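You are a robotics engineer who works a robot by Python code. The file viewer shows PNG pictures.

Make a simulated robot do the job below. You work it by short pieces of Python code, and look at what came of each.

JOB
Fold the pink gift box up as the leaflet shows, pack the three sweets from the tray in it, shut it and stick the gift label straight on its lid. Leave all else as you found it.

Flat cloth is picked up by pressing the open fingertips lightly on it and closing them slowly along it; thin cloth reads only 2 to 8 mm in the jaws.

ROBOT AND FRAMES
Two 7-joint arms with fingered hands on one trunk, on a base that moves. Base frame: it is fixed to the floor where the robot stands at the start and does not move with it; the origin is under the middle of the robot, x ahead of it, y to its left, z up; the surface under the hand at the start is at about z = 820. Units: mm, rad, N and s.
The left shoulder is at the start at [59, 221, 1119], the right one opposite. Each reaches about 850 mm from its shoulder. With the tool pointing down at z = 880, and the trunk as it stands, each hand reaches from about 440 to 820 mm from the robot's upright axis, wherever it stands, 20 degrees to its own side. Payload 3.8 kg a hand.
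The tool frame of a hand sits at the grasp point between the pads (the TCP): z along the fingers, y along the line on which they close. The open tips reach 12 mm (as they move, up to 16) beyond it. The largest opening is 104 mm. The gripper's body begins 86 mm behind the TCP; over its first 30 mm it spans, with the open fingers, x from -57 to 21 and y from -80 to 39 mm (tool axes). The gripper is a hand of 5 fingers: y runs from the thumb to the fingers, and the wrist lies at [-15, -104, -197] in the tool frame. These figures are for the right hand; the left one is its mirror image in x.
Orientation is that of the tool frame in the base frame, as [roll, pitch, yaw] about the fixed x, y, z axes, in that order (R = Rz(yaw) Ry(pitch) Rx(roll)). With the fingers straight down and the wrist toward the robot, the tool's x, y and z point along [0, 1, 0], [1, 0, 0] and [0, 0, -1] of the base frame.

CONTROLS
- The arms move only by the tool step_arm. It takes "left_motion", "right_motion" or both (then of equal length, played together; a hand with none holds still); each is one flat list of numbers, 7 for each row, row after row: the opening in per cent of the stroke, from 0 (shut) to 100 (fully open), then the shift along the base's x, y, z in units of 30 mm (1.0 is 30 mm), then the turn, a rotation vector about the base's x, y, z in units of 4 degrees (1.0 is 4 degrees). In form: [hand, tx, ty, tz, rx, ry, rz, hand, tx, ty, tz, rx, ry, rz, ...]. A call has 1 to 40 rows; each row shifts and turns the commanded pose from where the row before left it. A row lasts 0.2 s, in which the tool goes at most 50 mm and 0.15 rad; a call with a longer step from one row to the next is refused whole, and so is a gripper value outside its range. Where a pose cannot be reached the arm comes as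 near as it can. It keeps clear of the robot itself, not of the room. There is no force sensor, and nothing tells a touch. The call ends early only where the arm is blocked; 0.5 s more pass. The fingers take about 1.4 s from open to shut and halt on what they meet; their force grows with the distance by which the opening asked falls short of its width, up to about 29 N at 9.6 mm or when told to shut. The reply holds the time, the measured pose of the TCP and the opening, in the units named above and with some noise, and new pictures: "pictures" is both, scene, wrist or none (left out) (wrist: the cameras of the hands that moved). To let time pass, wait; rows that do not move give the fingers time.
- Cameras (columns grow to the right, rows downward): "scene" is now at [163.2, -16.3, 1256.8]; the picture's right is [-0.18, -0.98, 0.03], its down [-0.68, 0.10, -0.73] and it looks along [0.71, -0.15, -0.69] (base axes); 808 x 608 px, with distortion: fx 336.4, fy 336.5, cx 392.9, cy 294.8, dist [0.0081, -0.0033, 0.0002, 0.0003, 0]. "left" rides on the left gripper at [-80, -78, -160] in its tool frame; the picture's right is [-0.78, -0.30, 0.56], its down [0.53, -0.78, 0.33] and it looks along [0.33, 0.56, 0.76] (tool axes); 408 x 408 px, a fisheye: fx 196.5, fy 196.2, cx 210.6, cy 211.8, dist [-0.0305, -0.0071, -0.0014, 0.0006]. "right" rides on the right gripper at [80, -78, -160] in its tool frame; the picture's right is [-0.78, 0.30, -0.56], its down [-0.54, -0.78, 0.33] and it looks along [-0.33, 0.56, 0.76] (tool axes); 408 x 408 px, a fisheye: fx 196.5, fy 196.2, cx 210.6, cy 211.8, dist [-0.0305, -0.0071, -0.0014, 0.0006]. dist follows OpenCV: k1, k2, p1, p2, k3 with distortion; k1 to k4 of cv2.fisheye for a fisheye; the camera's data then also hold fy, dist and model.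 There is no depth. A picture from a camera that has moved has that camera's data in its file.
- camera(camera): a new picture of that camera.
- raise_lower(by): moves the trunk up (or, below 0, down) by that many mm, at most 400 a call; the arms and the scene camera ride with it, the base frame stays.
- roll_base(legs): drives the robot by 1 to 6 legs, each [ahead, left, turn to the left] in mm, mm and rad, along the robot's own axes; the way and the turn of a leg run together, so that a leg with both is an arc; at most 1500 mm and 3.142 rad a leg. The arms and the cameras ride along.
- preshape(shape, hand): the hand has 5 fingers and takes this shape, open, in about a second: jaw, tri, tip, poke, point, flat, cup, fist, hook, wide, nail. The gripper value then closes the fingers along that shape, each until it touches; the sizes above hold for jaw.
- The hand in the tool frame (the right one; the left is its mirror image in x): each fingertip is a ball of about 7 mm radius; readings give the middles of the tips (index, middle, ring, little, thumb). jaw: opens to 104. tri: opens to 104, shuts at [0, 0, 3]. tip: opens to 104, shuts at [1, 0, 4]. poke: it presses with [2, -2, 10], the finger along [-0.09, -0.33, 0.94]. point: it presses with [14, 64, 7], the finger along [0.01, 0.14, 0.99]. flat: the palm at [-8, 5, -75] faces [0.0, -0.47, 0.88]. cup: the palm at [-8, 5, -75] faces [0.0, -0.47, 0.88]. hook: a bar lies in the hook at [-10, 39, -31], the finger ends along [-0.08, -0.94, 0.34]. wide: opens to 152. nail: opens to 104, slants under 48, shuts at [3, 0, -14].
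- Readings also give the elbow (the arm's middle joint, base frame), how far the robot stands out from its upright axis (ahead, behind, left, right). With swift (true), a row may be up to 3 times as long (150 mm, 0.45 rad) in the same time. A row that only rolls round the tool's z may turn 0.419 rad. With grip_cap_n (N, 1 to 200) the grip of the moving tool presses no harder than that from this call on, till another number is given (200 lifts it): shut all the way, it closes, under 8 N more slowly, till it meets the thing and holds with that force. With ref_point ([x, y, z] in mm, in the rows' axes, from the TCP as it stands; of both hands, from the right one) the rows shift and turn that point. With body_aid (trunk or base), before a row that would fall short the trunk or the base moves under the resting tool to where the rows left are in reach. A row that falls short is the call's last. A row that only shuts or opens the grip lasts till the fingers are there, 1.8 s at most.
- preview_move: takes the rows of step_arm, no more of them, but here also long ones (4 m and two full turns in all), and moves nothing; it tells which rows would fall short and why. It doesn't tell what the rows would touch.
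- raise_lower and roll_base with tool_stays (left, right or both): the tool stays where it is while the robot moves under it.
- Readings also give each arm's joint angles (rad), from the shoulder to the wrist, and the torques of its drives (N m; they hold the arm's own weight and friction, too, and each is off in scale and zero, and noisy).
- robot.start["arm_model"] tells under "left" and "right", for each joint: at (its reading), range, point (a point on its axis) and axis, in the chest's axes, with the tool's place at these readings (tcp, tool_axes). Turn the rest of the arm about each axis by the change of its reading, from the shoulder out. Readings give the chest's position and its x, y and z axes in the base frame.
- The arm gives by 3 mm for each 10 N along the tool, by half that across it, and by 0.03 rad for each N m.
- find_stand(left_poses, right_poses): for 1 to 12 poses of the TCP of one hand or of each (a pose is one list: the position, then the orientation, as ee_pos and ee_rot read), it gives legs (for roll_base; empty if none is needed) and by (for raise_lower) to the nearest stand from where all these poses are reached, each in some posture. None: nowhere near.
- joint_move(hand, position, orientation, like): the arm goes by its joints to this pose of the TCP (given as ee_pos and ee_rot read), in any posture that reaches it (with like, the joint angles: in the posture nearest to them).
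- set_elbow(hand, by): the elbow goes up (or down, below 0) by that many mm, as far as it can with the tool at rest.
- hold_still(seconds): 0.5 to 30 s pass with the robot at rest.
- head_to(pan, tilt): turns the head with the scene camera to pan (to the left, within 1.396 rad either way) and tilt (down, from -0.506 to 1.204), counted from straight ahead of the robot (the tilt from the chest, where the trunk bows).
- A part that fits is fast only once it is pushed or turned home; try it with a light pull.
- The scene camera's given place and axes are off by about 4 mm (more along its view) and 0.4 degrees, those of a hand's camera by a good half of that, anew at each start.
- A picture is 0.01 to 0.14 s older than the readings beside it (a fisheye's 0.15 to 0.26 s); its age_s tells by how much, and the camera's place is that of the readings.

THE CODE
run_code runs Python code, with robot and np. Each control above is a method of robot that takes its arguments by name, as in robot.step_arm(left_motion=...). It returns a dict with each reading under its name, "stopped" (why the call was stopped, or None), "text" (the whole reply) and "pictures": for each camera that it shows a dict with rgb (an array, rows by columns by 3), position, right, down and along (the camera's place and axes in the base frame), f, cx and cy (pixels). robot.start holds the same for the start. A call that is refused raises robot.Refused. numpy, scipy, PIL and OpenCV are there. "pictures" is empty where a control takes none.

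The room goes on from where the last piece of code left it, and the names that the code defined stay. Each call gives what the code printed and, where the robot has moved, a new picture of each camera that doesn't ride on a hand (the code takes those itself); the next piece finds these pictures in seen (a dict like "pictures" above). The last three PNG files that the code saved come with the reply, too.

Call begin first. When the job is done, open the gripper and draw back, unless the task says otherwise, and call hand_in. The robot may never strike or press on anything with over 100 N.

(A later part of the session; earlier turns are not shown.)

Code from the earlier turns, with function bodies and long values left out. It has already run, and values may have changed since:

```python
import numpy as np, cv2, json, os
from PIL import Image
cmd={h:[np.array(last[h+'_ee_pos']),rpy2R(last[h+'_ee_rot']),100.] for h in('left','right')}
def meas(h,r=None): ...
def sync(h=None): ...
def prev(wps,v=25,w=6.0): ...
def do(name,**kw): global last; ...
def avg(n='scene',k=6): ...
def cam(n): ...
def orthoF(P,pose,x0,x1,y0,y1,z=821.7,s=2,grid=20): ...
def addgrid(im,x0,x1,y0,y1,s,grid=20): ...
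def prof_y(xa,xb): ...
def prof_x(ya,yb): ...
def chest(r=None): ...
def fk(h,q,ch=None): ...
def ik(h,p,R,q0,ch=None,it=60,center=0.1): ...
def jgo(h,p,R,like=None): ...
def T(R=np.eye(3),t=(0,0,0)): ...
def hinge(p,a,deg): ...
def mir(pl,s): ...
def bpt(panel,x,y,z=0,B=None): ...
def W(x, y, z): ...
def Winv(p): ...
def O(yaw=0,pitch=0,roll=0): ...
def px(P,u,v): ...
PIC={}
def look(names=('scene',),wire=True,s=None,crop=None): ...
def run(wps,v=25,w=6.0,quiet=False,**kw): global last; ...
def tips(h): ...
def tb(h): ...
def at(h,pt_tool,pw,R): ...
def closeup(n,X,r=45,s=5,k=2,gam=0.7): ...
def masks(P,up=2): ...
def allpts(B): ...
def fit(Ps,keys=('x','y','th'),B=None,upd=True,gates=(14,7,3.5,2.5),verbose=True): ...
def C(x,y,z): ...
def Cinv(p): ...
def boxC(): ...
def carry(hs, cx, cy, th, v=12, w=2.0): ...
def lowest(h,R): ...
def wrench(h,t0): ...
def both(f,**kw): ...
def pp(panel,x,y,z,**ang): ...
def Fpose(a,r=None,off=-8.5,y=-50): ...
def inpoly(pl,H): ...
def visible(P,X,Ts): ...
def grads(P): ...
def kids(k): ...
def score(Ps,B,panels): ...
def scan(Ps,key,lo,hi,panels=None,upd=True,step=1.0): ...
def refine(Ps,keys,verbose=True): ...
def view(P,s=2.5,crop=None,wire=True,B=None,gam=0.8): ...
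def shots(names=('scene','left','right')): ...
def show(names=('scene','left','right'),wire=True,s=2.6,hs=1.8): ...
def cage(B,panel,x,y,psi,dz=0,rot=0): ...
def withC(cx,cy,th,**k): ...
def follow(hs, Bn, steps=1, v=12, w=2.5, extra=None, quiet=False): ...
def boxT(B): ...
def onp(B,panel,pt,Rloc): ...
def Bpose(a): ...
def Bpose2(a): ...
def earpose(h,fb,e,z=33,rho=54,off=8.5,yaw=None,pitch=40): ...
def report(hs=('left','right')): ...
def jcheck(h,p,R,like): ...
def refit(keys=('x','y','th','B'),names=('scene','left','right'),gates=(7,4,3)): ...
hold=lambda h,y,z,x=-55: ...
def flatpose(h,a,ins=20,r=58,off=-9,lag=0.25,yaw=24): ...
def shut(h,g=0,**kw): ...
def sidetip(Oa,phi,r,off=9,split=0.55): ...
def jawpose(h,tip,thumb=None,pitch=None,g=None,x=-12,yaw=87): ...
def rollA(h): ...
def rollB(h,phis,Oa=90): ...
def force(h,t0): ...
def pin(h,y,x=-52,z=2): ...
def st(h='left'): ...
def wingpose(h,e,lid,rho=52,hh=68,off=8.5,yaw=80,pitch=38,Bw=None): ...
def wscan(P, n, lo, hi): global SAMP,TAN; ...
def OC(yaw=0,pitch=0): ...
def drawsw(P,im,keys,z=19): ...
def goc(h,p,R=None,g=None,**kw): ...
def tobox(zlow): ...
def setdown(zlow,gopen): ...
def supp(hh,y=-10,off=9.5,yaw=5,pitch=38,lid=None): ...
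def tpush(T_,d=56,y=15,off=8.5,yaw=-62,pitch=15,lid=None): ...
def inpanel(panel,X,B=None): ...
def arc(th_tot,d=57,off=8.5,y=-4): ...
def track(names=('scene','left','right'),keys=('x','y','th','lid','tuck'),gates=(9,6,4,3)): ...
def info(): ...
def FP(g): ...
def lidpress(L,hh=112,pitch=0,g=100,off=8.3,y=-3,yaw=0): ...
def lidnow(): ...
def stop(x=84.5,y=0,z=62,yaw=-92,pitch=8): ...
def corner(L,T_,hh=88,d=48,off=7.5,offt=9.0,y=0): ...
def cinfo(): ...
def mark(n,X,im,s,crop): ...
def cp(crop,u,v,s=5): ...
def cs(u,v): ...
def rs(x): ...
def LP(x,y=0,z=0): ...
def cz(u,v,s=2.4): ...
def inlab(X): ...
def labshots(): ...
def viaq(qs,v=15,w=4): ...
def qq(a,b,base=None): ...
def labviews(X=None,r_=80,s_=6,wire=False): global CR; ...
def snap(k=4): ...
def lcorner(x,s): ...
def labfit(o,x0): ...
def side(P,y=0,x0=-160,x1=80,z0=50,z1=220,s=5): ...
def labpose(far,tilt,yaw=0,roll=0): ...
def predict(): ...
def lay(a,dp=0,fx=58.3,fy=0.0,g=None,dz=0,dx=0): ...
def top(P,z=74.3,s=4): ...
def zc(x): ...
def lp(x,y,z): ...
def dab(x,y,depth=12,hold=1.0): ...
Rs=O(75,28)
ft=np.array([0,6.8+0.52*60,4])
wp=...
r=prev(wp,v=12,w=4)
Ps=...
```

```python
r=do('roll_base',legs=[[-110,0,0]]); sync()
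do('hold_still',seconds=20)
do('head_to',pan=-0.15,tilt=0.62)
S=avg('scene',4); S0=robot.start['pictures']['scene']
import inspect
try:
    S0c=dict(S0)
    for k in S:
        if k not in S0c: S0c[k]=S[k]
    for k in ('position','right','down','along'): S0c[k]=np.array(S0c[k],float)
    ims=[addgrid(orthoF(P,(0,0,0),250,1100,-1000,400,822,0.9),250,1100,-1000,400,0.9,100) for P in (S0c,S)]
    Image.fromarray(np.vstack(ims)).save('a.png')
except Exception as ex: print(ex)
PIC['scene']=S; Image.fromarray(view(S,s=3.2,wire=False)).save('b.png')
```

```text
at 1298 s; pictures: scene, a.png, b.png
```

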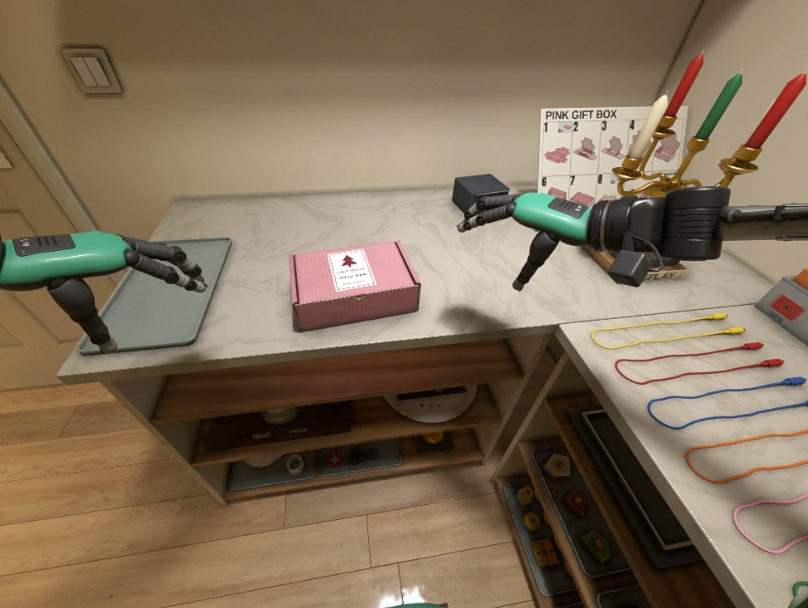

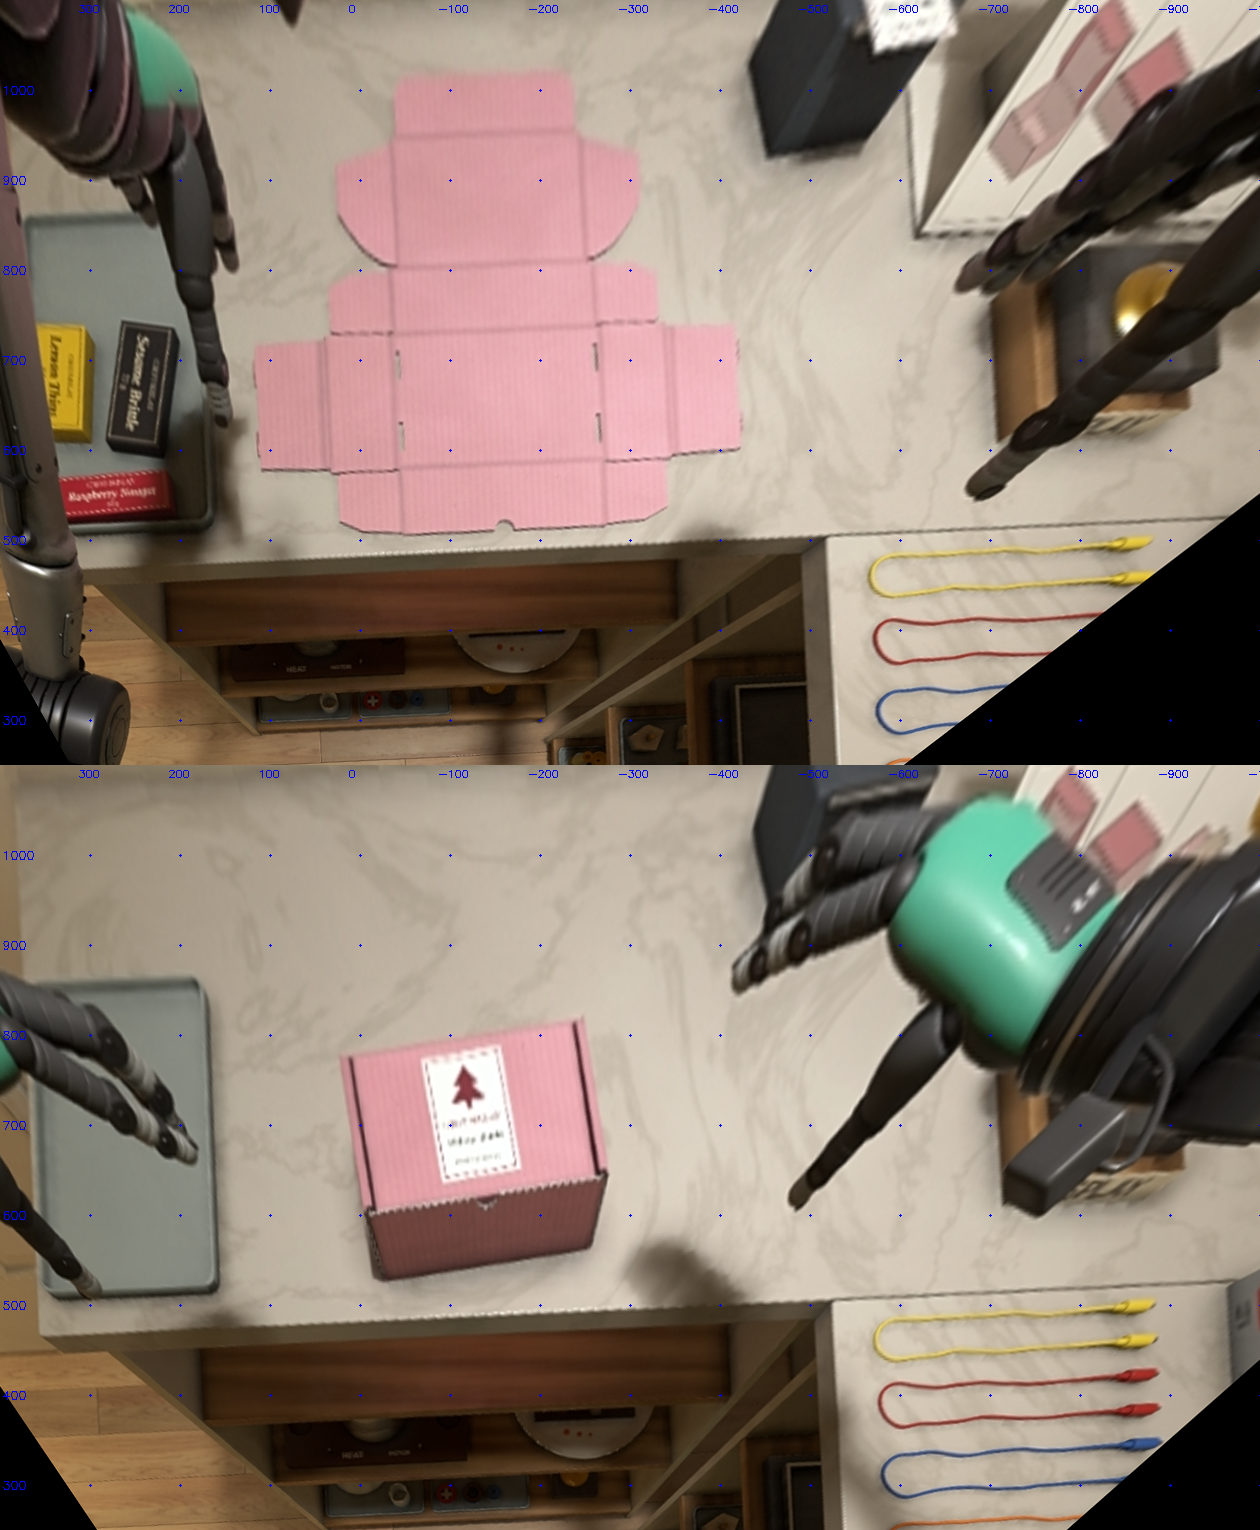

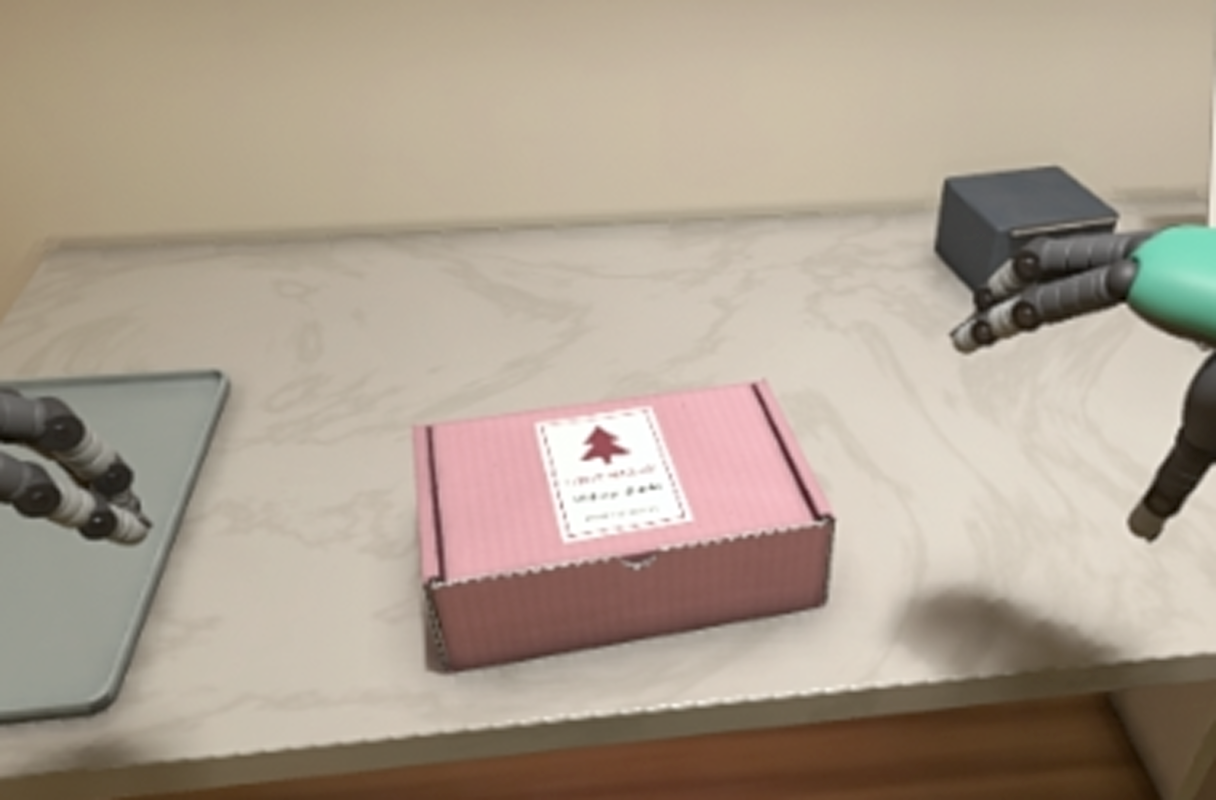

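Request:
hand_in()

```text
Handed in.
```

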